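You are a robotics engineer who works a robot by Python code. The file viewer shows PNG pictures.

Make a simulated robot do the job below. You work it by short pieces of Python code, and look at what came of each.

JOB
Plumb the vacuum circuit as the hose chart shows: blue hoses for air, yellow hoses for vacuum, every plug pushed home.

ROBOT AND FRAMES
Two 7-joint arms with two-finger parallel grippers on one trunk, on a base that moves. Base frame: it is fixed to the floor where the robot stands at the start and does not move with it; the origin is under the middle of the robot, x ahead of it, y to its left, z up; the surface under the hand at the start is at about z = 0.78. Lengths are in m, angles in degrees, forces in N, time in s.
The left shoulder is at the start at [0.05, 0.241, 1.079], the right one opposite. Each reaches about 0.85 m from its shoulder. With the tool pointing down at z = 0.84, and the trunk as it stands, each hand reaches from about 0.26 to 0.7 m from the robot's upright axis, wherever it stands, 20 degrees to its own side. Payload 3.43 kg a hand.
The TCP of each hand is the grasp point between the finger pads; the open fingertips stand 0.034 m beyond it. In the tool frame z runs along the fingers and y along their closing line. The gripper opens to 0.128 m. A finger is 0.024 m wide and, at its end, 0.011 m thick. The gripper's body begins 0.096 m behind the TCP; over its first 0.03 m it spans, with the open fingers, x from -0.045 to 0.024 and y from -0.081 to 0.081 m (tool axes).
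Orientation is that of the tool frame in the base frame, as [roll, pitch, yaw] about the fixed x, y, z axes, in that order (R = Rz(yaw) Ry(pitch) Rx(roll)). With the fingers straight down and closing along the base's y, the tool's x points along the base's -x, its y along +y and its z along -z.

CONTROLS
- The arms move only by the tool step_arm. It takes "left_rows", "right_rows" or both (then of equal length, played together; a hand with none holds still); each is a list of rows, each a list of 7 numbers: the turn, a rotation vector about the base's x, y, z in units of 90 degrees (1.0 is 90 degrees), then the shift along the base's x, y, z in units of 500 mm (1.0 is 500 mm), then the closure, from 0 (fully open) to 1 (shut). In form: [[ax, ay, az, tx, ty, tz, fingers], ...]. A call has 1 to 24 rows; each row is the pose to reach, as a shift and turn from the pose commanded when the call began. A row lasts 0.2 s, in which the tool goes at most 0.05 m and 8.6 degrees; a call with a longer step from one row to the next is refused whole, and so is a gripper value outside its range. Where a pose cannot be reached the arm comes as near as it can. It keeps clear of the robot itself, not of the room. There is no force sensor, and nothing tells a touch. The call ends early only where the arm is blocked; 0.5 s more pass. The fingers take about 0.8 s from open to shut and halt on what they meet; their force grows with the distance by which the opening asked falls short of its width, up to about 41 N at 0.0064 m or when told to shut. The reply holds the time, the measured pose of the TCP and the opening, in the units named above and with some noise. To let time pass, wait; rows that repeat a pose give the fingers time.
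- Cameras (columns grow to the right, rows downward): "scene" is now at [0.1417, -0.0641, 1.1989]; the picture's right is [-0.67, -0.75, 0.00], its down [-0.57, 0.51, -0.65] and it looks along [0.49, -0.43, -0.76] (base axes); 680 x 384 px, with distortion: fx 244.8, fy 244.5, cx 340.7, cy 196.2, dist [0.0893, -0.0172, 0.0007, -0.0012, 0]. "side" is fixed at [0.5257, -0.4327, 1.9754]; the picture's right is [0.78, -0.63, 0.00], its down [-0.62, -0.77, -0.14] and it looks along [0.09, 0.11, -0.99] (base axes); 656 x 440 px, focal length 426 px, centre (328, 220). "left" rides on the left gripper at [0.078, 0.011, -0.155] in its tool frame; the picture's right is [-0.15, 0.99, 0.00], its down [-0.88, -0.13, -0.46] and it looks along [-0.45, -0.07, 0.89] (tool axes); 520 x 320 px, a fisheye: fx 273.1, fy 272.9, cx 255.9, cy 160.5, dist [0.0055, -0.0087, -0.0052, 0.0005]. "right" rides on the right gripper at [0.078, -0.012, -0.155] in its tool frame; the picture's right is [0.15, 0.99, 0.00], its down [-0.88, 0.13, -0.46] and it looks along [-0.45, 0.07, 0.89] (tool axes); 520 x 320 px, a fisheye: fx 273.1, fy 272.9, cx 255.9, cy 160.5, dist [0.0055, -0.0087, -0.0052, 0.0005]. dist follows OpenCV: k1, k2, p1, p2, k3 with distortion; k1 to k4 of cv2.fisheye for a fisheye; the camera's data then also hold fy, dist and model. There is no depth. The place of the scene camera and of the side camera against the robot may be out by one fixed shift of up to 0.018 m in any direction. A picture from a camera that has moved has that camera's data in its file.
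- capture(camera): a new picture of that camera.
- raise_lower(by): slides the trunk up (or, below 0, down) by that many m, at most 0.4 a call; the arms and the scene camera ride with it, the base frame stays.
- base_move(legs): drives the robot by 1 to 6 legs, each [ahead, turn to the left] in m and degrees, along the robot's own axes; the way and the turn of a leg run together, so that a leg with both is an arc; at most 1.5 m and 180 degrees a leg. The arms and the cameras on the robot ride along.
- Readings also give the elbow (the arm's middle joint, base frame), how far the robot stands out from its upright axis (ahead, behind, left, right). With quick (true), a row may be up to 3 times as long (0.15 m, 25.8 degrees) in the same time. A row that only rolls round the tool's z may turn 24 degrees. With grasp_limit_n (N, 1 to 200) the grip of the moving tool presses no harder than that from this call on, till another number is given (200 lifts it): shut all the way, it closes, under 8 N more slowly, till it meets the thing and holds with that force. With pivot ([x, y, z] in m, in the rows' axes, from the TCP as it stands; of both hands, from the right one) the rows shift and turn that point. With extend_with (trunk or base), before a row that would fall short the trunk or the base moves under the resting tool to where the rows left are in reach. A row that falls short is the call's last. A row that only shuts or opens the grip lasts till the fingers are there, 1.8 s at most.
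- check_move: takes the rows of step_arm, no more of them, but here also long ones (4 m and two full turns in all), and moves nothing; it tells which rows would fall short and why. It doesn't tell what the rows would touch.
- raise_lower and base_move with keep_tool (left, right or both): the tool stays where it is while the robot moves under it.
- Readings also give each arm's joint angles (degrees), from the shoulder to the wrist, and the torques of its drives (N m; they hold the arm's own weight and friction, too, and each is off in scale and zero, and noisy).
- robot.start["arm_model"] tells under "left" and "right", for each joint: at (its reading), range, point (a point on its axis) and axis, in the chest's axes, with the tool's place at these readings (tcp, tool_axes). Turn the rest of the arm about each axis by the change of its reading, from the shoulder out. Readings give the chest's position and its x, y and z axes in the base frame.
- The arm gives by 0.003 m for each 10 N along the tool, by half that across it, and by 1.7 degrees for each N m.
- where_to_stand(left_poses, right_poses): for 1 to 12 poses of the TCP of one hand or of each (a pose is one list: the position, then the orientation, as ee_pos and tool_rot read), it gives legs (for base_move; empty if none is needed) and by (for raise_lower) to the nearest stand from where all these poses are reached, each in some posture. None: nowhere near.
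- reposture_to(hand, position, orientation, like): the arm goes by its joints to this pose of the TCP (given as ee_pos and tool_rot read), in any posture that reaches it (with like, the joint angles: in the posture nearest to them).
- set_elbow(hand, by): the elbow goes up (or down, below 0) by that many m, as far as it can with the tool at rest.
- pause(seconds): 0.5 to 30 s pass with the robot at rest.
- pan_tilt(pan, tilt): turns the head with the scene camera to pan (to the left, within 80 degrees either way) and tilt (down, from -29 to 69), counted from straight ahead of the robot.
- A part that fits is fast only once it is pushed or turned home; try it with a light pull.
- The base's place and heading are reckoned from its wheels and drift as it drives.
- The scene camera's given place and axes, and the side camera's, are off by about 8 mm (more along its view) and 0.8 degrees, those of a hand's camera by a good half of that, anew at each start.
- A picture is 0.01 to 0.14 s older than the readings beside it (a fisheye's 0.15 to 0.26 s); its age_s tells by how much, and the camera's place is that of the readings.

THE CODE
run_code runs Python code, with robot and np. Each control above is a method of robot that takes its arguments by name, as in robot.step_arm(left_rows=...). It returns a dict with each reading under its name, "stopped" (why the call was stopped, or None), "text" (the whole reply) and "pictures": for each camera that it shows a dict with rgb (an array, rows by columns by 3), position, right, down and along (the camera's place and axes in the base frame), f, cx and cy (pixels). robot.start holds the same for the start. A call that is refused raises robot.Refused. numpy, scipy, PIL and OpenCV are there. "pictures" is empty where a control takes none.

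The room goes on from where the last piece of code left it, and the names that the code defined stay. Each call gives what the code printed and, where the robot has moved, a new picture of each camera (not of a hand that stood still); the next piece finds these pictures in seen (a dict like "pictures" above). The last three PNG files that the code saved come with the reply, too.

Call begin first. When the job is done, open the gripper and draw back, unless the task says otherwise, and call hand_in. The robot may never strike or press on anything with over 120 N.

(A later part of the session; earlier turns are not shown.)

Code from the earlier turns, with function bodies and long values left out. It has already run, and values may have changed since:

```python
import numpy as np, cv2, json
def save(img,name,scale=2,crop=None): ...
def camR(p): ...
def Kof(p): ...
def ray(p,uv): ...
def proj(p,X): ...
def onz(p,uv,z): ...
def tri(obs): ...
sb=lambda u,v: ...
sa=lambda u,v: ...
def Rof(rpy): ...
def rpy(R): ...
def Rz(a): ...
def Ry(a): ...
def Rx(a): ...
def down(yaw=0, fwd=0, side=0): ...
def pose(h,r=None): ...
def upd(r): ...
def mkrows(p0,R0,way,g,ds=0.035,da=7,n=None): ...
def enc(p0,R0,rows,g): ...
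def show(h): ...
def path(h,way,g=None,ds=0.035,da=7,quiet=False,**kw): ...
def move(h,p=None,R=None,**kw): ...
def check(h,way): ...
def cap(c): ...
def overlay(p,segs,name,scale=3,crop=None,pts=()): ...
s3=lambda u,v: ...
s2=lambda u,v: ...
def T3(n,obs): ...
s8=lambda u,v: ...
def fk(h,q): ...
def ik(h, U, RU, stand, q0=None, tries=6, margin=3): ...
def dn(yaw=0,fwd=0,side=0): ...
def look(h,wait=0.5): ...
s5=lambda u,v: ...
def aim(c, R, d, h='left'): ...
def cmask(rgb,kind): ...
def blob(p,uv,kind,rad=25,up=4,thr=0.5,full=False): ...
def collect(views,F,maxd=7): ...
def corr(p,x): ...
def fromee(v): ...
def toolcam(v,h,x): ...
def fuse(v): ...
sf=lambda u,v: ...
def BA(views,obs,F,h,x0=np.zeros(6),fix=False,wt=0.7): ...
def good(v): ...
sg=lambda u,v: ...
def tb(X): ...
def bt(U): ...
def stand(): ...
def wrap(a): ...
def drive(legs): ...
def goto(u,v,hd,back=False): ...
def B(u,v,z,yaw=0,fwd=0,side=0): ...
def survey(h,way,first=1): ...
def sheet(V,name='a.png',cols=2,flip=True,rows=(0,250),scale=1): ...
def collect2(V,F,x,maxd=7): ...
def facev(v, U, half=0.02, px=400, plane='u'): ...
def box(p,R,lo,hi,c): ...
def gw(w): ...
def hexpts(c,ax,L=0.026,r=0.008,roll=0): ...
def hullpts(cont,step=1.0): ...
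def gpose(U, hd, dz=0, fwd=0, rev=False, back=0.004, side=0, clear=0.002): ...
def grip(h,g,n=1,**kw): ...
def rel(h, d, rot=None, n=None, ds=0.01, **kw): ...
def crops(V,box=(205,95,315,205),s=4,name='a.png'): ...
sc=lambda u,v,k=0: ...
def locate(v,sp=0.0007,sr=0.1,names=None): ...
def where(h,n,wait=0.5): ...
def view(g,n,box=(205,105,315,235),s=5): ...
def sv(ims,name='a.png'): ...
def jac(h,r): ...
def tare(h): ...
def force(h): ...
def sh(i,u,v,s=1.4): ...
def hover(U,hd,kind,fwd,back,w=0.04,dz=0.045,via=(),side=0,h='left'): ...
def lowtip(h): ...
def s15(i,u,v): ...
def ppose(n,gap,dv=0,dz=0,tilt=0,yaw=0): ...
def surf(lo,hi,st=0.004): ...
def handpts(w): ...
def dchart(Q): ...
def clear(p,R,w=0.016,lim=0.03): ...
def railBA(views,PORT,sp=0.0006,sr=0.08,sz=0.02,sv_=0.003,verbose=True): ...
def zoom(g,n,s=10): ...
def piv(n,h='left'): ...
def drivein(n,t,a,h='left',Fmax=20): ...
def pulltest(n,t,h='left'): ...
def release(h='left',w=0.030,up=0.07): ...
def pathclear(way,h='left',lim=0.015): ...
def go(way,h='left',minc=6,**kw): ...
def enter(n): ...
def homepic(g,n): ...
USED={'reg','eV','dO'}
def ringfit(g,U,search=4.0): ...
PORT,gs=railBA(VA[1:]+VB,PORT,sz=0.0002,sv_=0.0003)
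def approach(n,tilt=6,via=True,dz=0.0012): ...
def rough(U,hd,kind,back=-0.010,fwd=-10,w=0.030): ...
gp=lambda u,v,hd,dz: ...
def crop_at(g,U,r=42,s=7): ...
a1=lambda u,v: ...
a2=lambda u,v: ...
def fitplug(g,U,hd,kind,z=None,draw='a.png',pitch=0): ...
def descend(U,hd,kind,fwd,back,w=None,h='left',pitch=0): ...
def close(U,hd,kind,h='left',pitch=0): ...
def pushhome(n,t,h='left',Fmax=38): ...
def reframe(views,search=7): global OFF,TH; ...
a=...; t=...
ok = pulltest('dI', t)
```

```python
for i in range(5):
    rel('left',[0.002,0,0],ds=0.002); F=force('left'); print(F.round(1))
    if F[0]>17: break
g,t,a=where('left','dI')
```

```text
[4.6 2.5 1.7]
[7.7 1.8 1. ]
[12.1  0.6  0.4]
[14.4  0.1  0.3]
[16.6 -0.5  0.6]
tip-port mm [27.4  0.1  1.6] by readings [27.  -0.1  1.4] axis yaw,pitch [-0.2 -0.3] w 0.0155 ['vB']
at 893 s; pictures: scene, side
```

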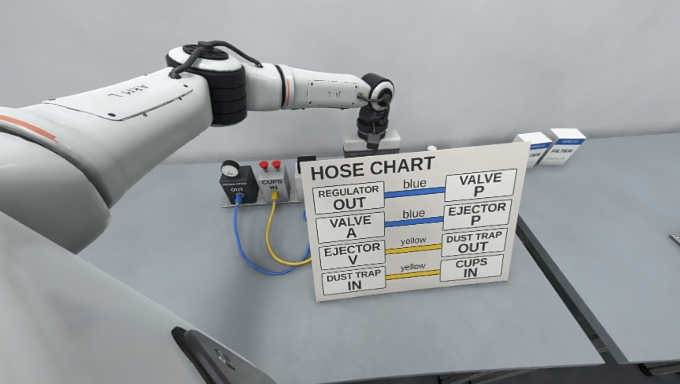

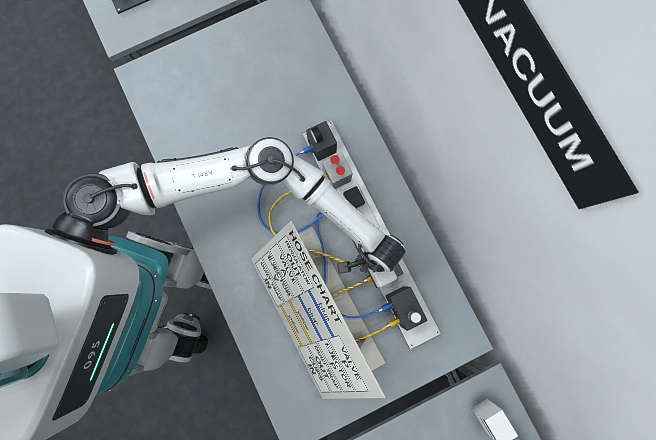

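```python
for i in range(5):
    rel('left',[-0.003,0,0],ds=0.002); F=force('left'); print(F.round(1))
    if F[0]<3: break
g,t,a=where('left','dI')
release(w=0.028); USED.add('dI')
```

```text
[14.1 -0.2 -0.8]
[ 9.3  0.8 -0.4]
[5.  2.5 1.8]
[-0.3  2.3  2.6]
tip-port mm [27.3  0.2  1.6] by readings [26.9 -0.7  1.3] axis yaw,pitch [-0.   0.8] w 0.0155 ['vB']
left [0.6194, -0.4539, 0.9252] [-180.0, -5.9, 167.9] w 0.0283 q [84.7, 43.6, -93.2, 69.4, -85.6, 84.2, -109.5] elb [0.5888, -0.1665, 1.2021] chest z 1.2249
at 899 s; pictures: scene, left, side
```

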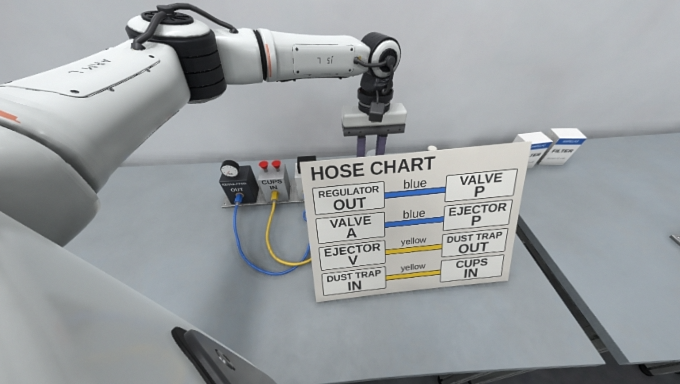

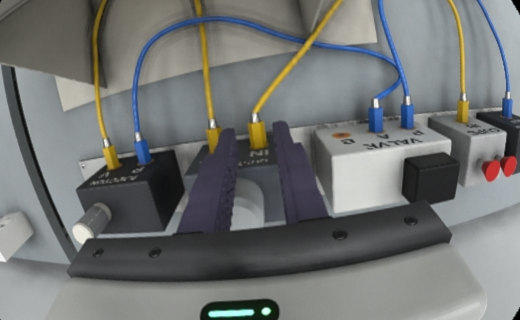

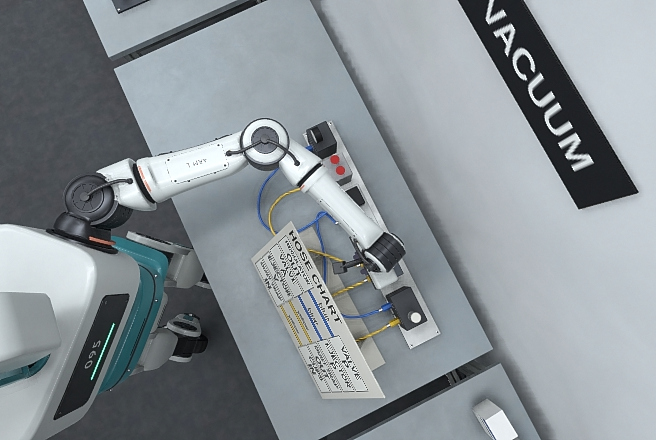

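```python
go([B(0.70,-0.32,0.98,0,-5)])
grip('left',gw(0.11))
v=look('left'); g=good(v)
import cv2
from PIL import Image
im=g['rgb'] if 'rgb' in g else v['rgb']
Image.fromarray(cv2.resize(np.rot90(im,2).copy(),None,fx=2.5,fy=2.5,interpolation=cv2.INTER_CUBIC)).save('/tmp/chk1.png')
```

```text
least clearance mm {}
every row is in reach
left [0.6188, -0.4574, 0.9815] [179.8, -4.9, 168.0] w 0.0283 q [90.3, 43.9, -92.7, 71.2, -84.4, 89.4, -107.5] elb [0.5898, -0.1665, 1.2259] chest z 1.2283
at 902 s; pictures: scene, left, side, chk1.png
```

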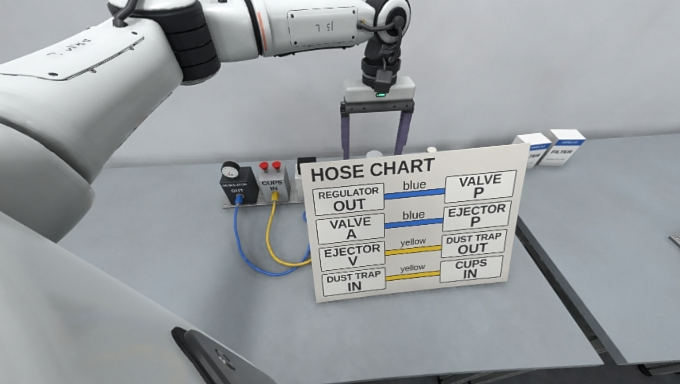

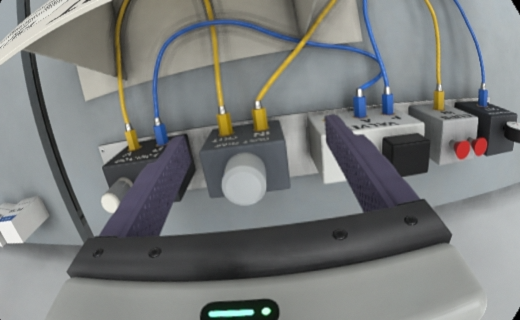

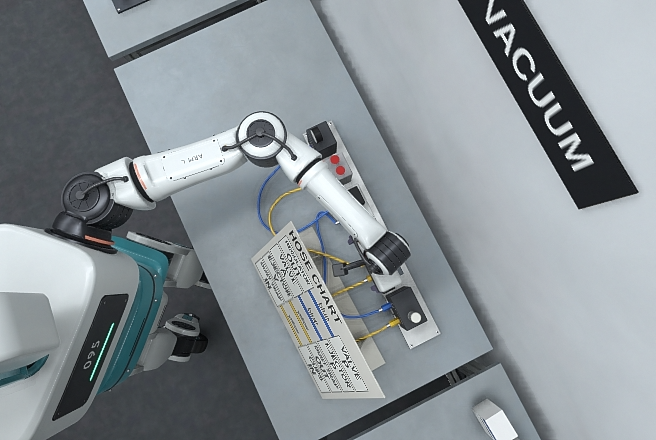

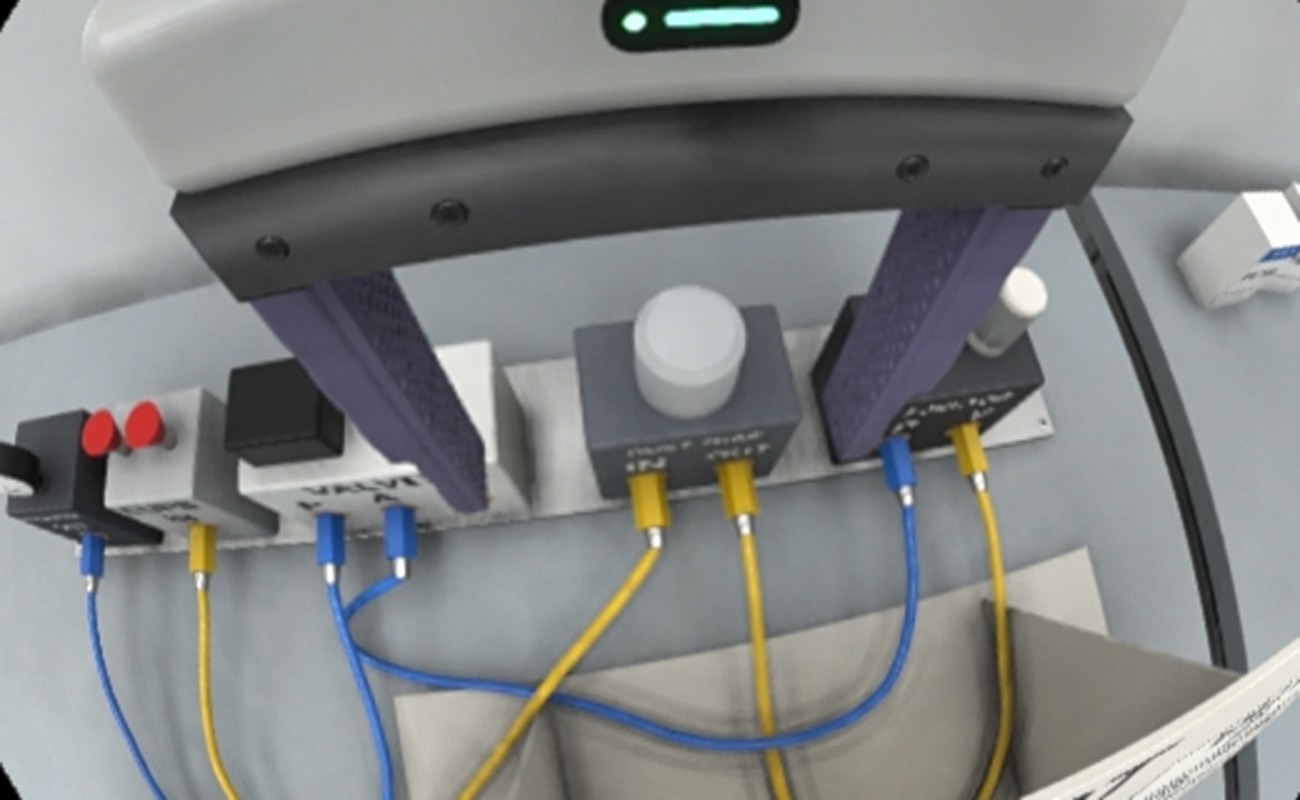

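```python
def lab(im,s):
    im=im.copy();cv2.putText(im,s,(5,22),cv2.FONT_HERSHEY_SIMPLEX,0.7,(255,0,0),2);return im
def tiles(g,names):
    out=[]
    for n in names:
        U=PORT[n]+np.array([-0.015,0,0.008]);im=facev(g,U,0.035,320,'z')
        y=int(160-0.015/0.035*160);cv2.line(im,(0,y),(40,y),(255,0,255),1);cv2.line(im,(280,y),(319,y),(255,0,255),1)
        out.append(lab(im,n))
    return out
T1=tiles(g,['dI','dO','eP','eV'])
go([B(0.70,-0.20,0.98,0,-5),B(0.70,-0.10,0.97,0,-5)])
v=look('left'); g=good(v)
T2=tiles(g,['reg','cups','vP','vA'])
Image.fromarray(np.vstack([np.hstack(T2),np.hstack(T1)])).save('/tmp/chk2.png')
Image.fromarray(cv2.resize(np.rot90(g['rgb'],2).copy(),None,fx=2.5,fy=2.5,interpolation=cv2.INTER_CUBIC)).save('/tmp/chk1.png')
```

```text
least clearance mm {}
every row is in reach
left [0.6658, -0.2425, 0.9694] [-180.0, -5.0, 168.0] w 0.1097 q [87.8, 81.5, -91.6, 98.4, -86.6, 88.6, -118.0] elb [0.5839, 0.0358, 1.2255] chest z 1.2283
at 904 s; pictures: scene, left, side, chk2.png, chk1.png
```

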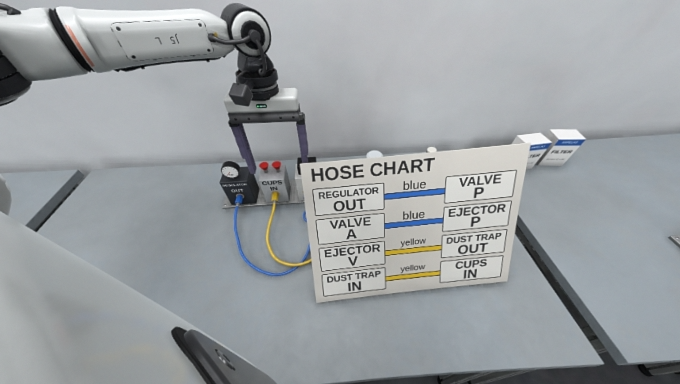

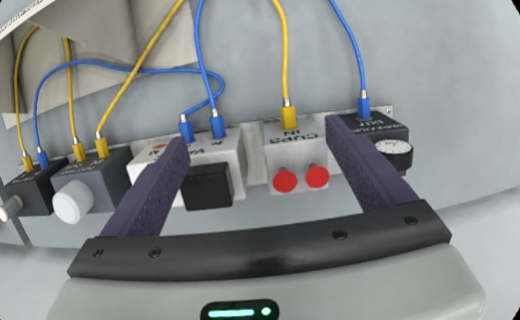

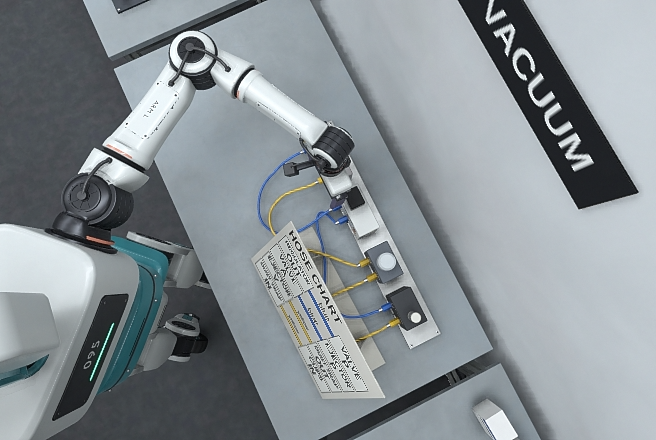

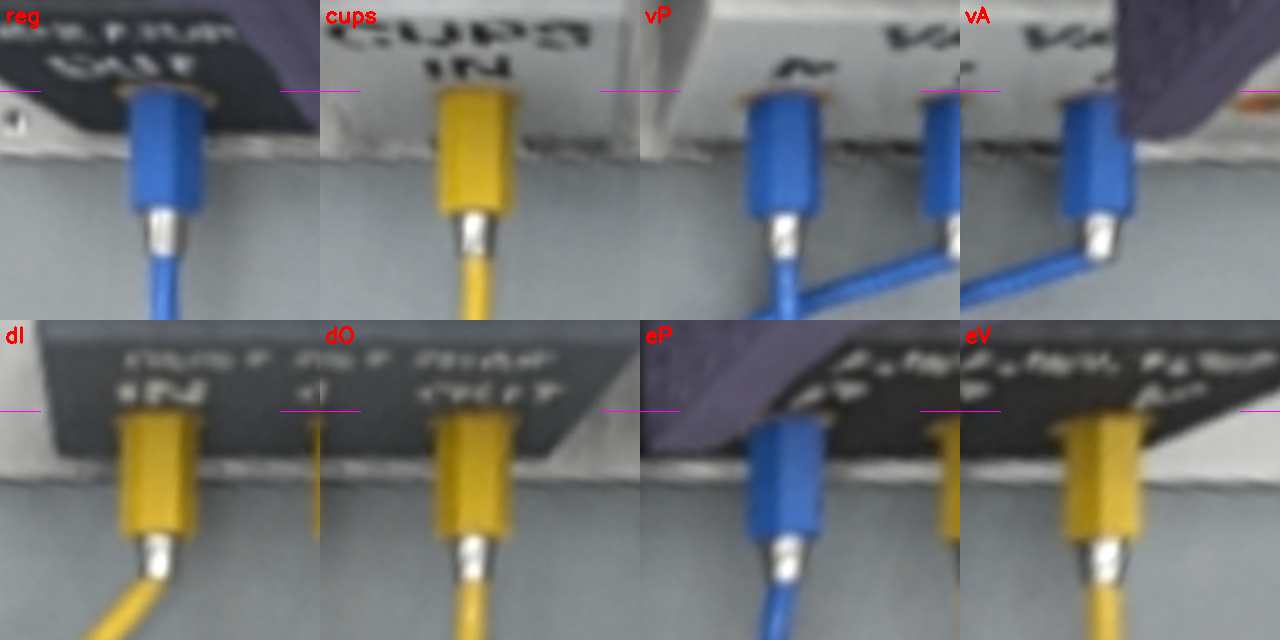

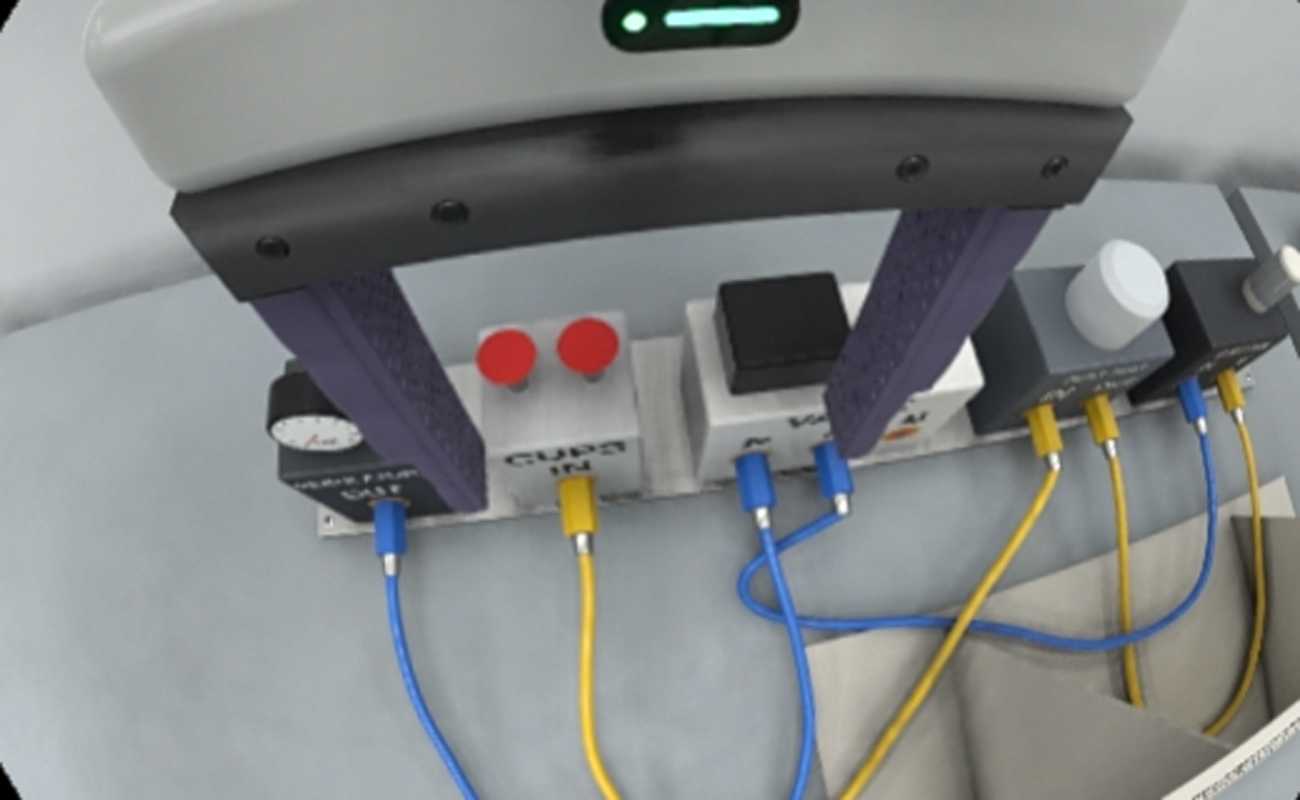

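```python
grip('left',0)
ok=go([B(0.69,-0.09,1.12,0,0),B(0.56,-0.05,1.18,10,10),B(0.48,0.0,1.18,10,20)])
print(ok); show('right')
robot.pause(seconds=3)
s=cap('side')
im=s['rgb']
Image.fromarray(cv2.resize(im[100:420,220:480].copy(),None,fx=3.5,fy=3.5,interpolation=cv2.INTER_CUBIC)).save('/tmp/fin_side.png')
s0=robot.start['pictures']['side']['rgb']
Image.fromarray(np.hstack([s0,im])).save('/tmp/fin_cmp.png')
```

```text
least clearance mm {}
left hand would fall short: row 2, 3 (row 2: joint 1, 6 at its end (1 is at the shoulder); short by 0.063 m and 6.0 degrees; the last pose is in reach with the trunk moved by -0.05 m; with extend_with the robot looks for a place from which the rows are in reach)
NOT MOVED
False
right [-0.1212, -0.6139, 1.17] [179.8, -0.5, 79.7] w 0.1283 q [25.3, 105.1, 3.8, 121.2, -61.2, 106.9, -104.3] elb [-0.3719, -0.4847, 1.3115] chest z 1.2283
at 908 s; pictures: scene, left, side, fin_side.png, fin_cmp.png
```

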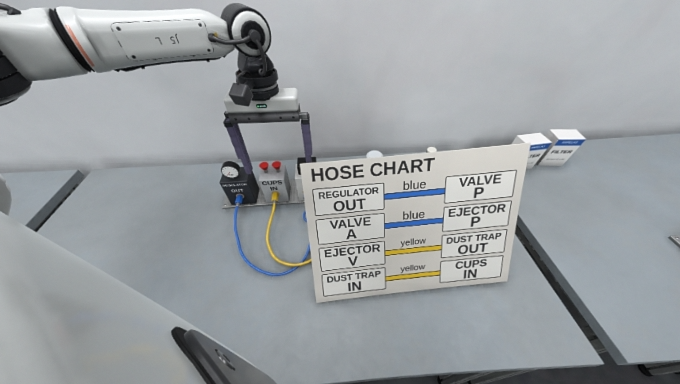

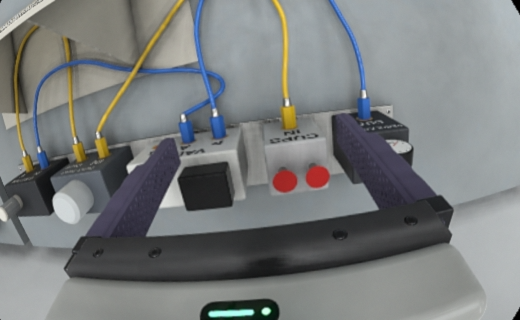

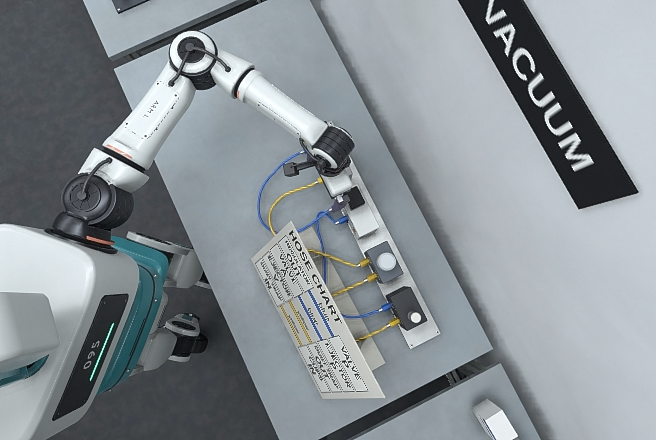

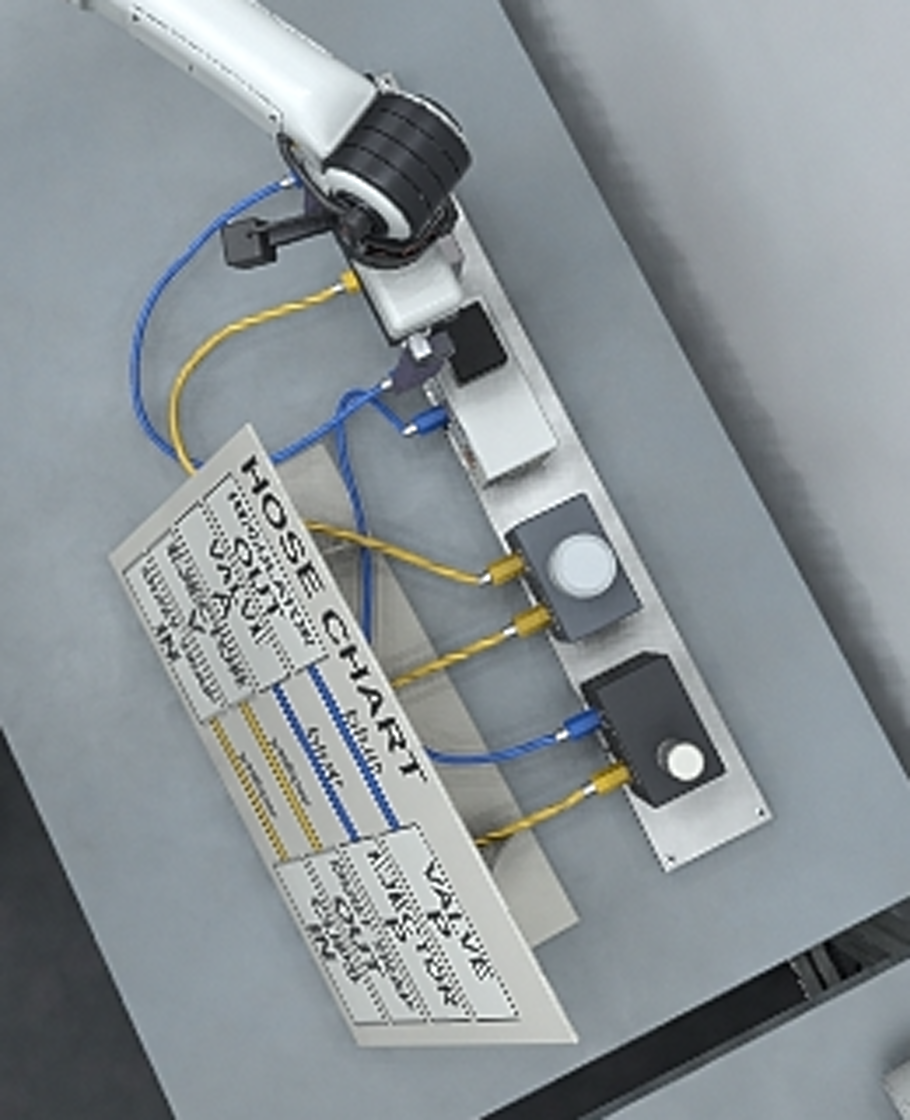

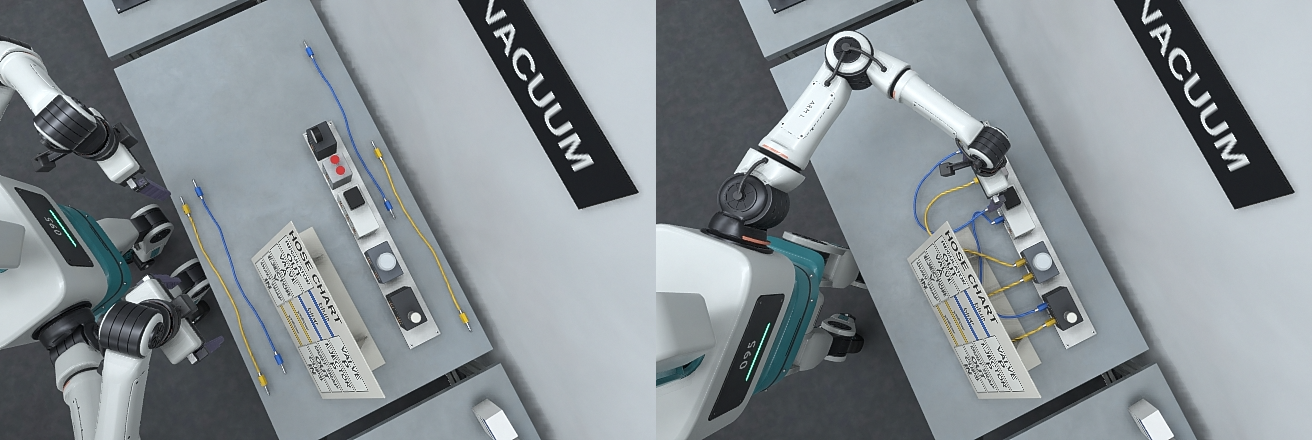

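```python
for way in ([B(0.69,-0.08,1.06,0,0),B(0.60,0.02,1.08,10,15),B(0.50,0.10,1.08,20,20)],
            [B(0.69,-0.08,1.06,0,0),B(0.60,0.02,1.06,0,15),B(0.52,0.10,1.04,0,15)],
            [B(0.69,-0.08,1.06,0,0),B(0.62,0.05,1.06,10,15)],
            [B(0.69,-0.08,1.08,0,0)]):
    if go(way): break
s=cap('side');im=s['rgb']
Image.fromarray(cv2.resize(im[100:420,220:480].copy(),None,fx=3.5,fy=3.5,interpolation=cv2.INTER_CUBIC)).save('/tmp/fin_side.png')
```

```text
least clearance mm {}
left hand would fall short: row 3 (row 3: joint 4 at its end (1 is at the shoulder); short by 0.097 m and 8.0 degrees; the last pose is in reach with the trunk moved by -0.1 m; with extend_with the robot looks for a place from which the rows are in reach)
NOT MOVED
least clearance mm {}
left hand would fall short: row 3 (row 3: joint 4 at its end (1 is at the shoulder); short by 0.078 m and 0.0 degrees; the last pose is in reach with the trunk moved by -0.1 m; with extend_with the robot looks for a place from which the rows are in reach)
NOT MOVED
least clearance mm {}
every row is in reach
left [0.6158, -0.0809, 1.0579] [-179.5, 14.9, 178.1] w 0.1278 q [101.0, 121.0, -82.9, 135.4, -96.2, 99.7, -112.6] elb [0.4496, 0.1895, 1.2041] chest z 1.2285
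at 910 s; pictures: scene, left, side, fin_side.png
```

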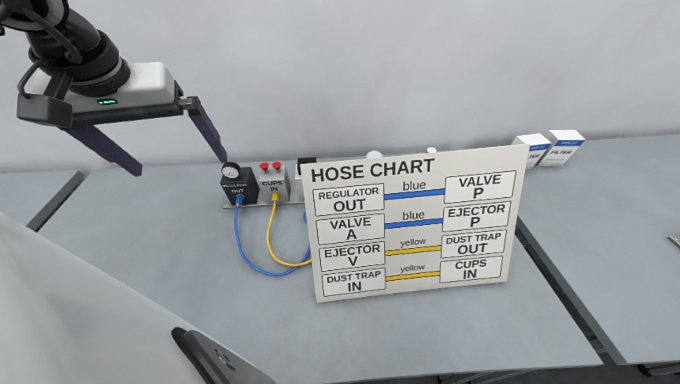

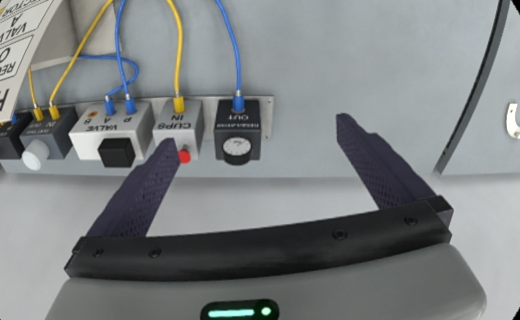

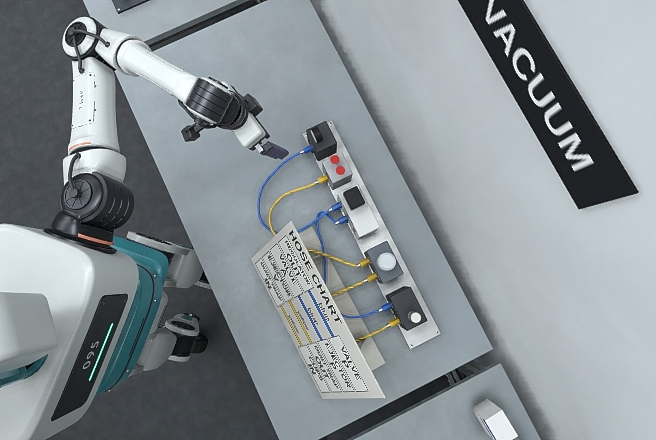

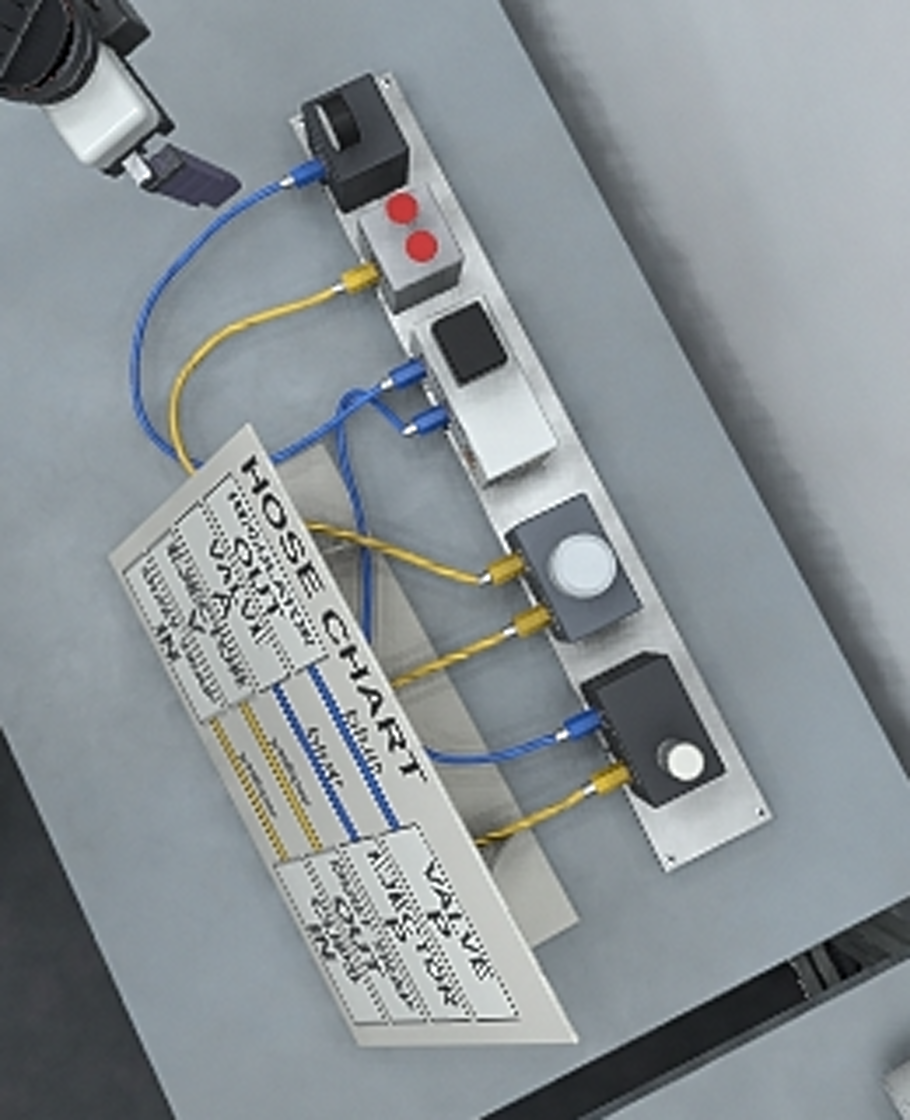

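Request:
hand_in()

```text
Handed in.
```

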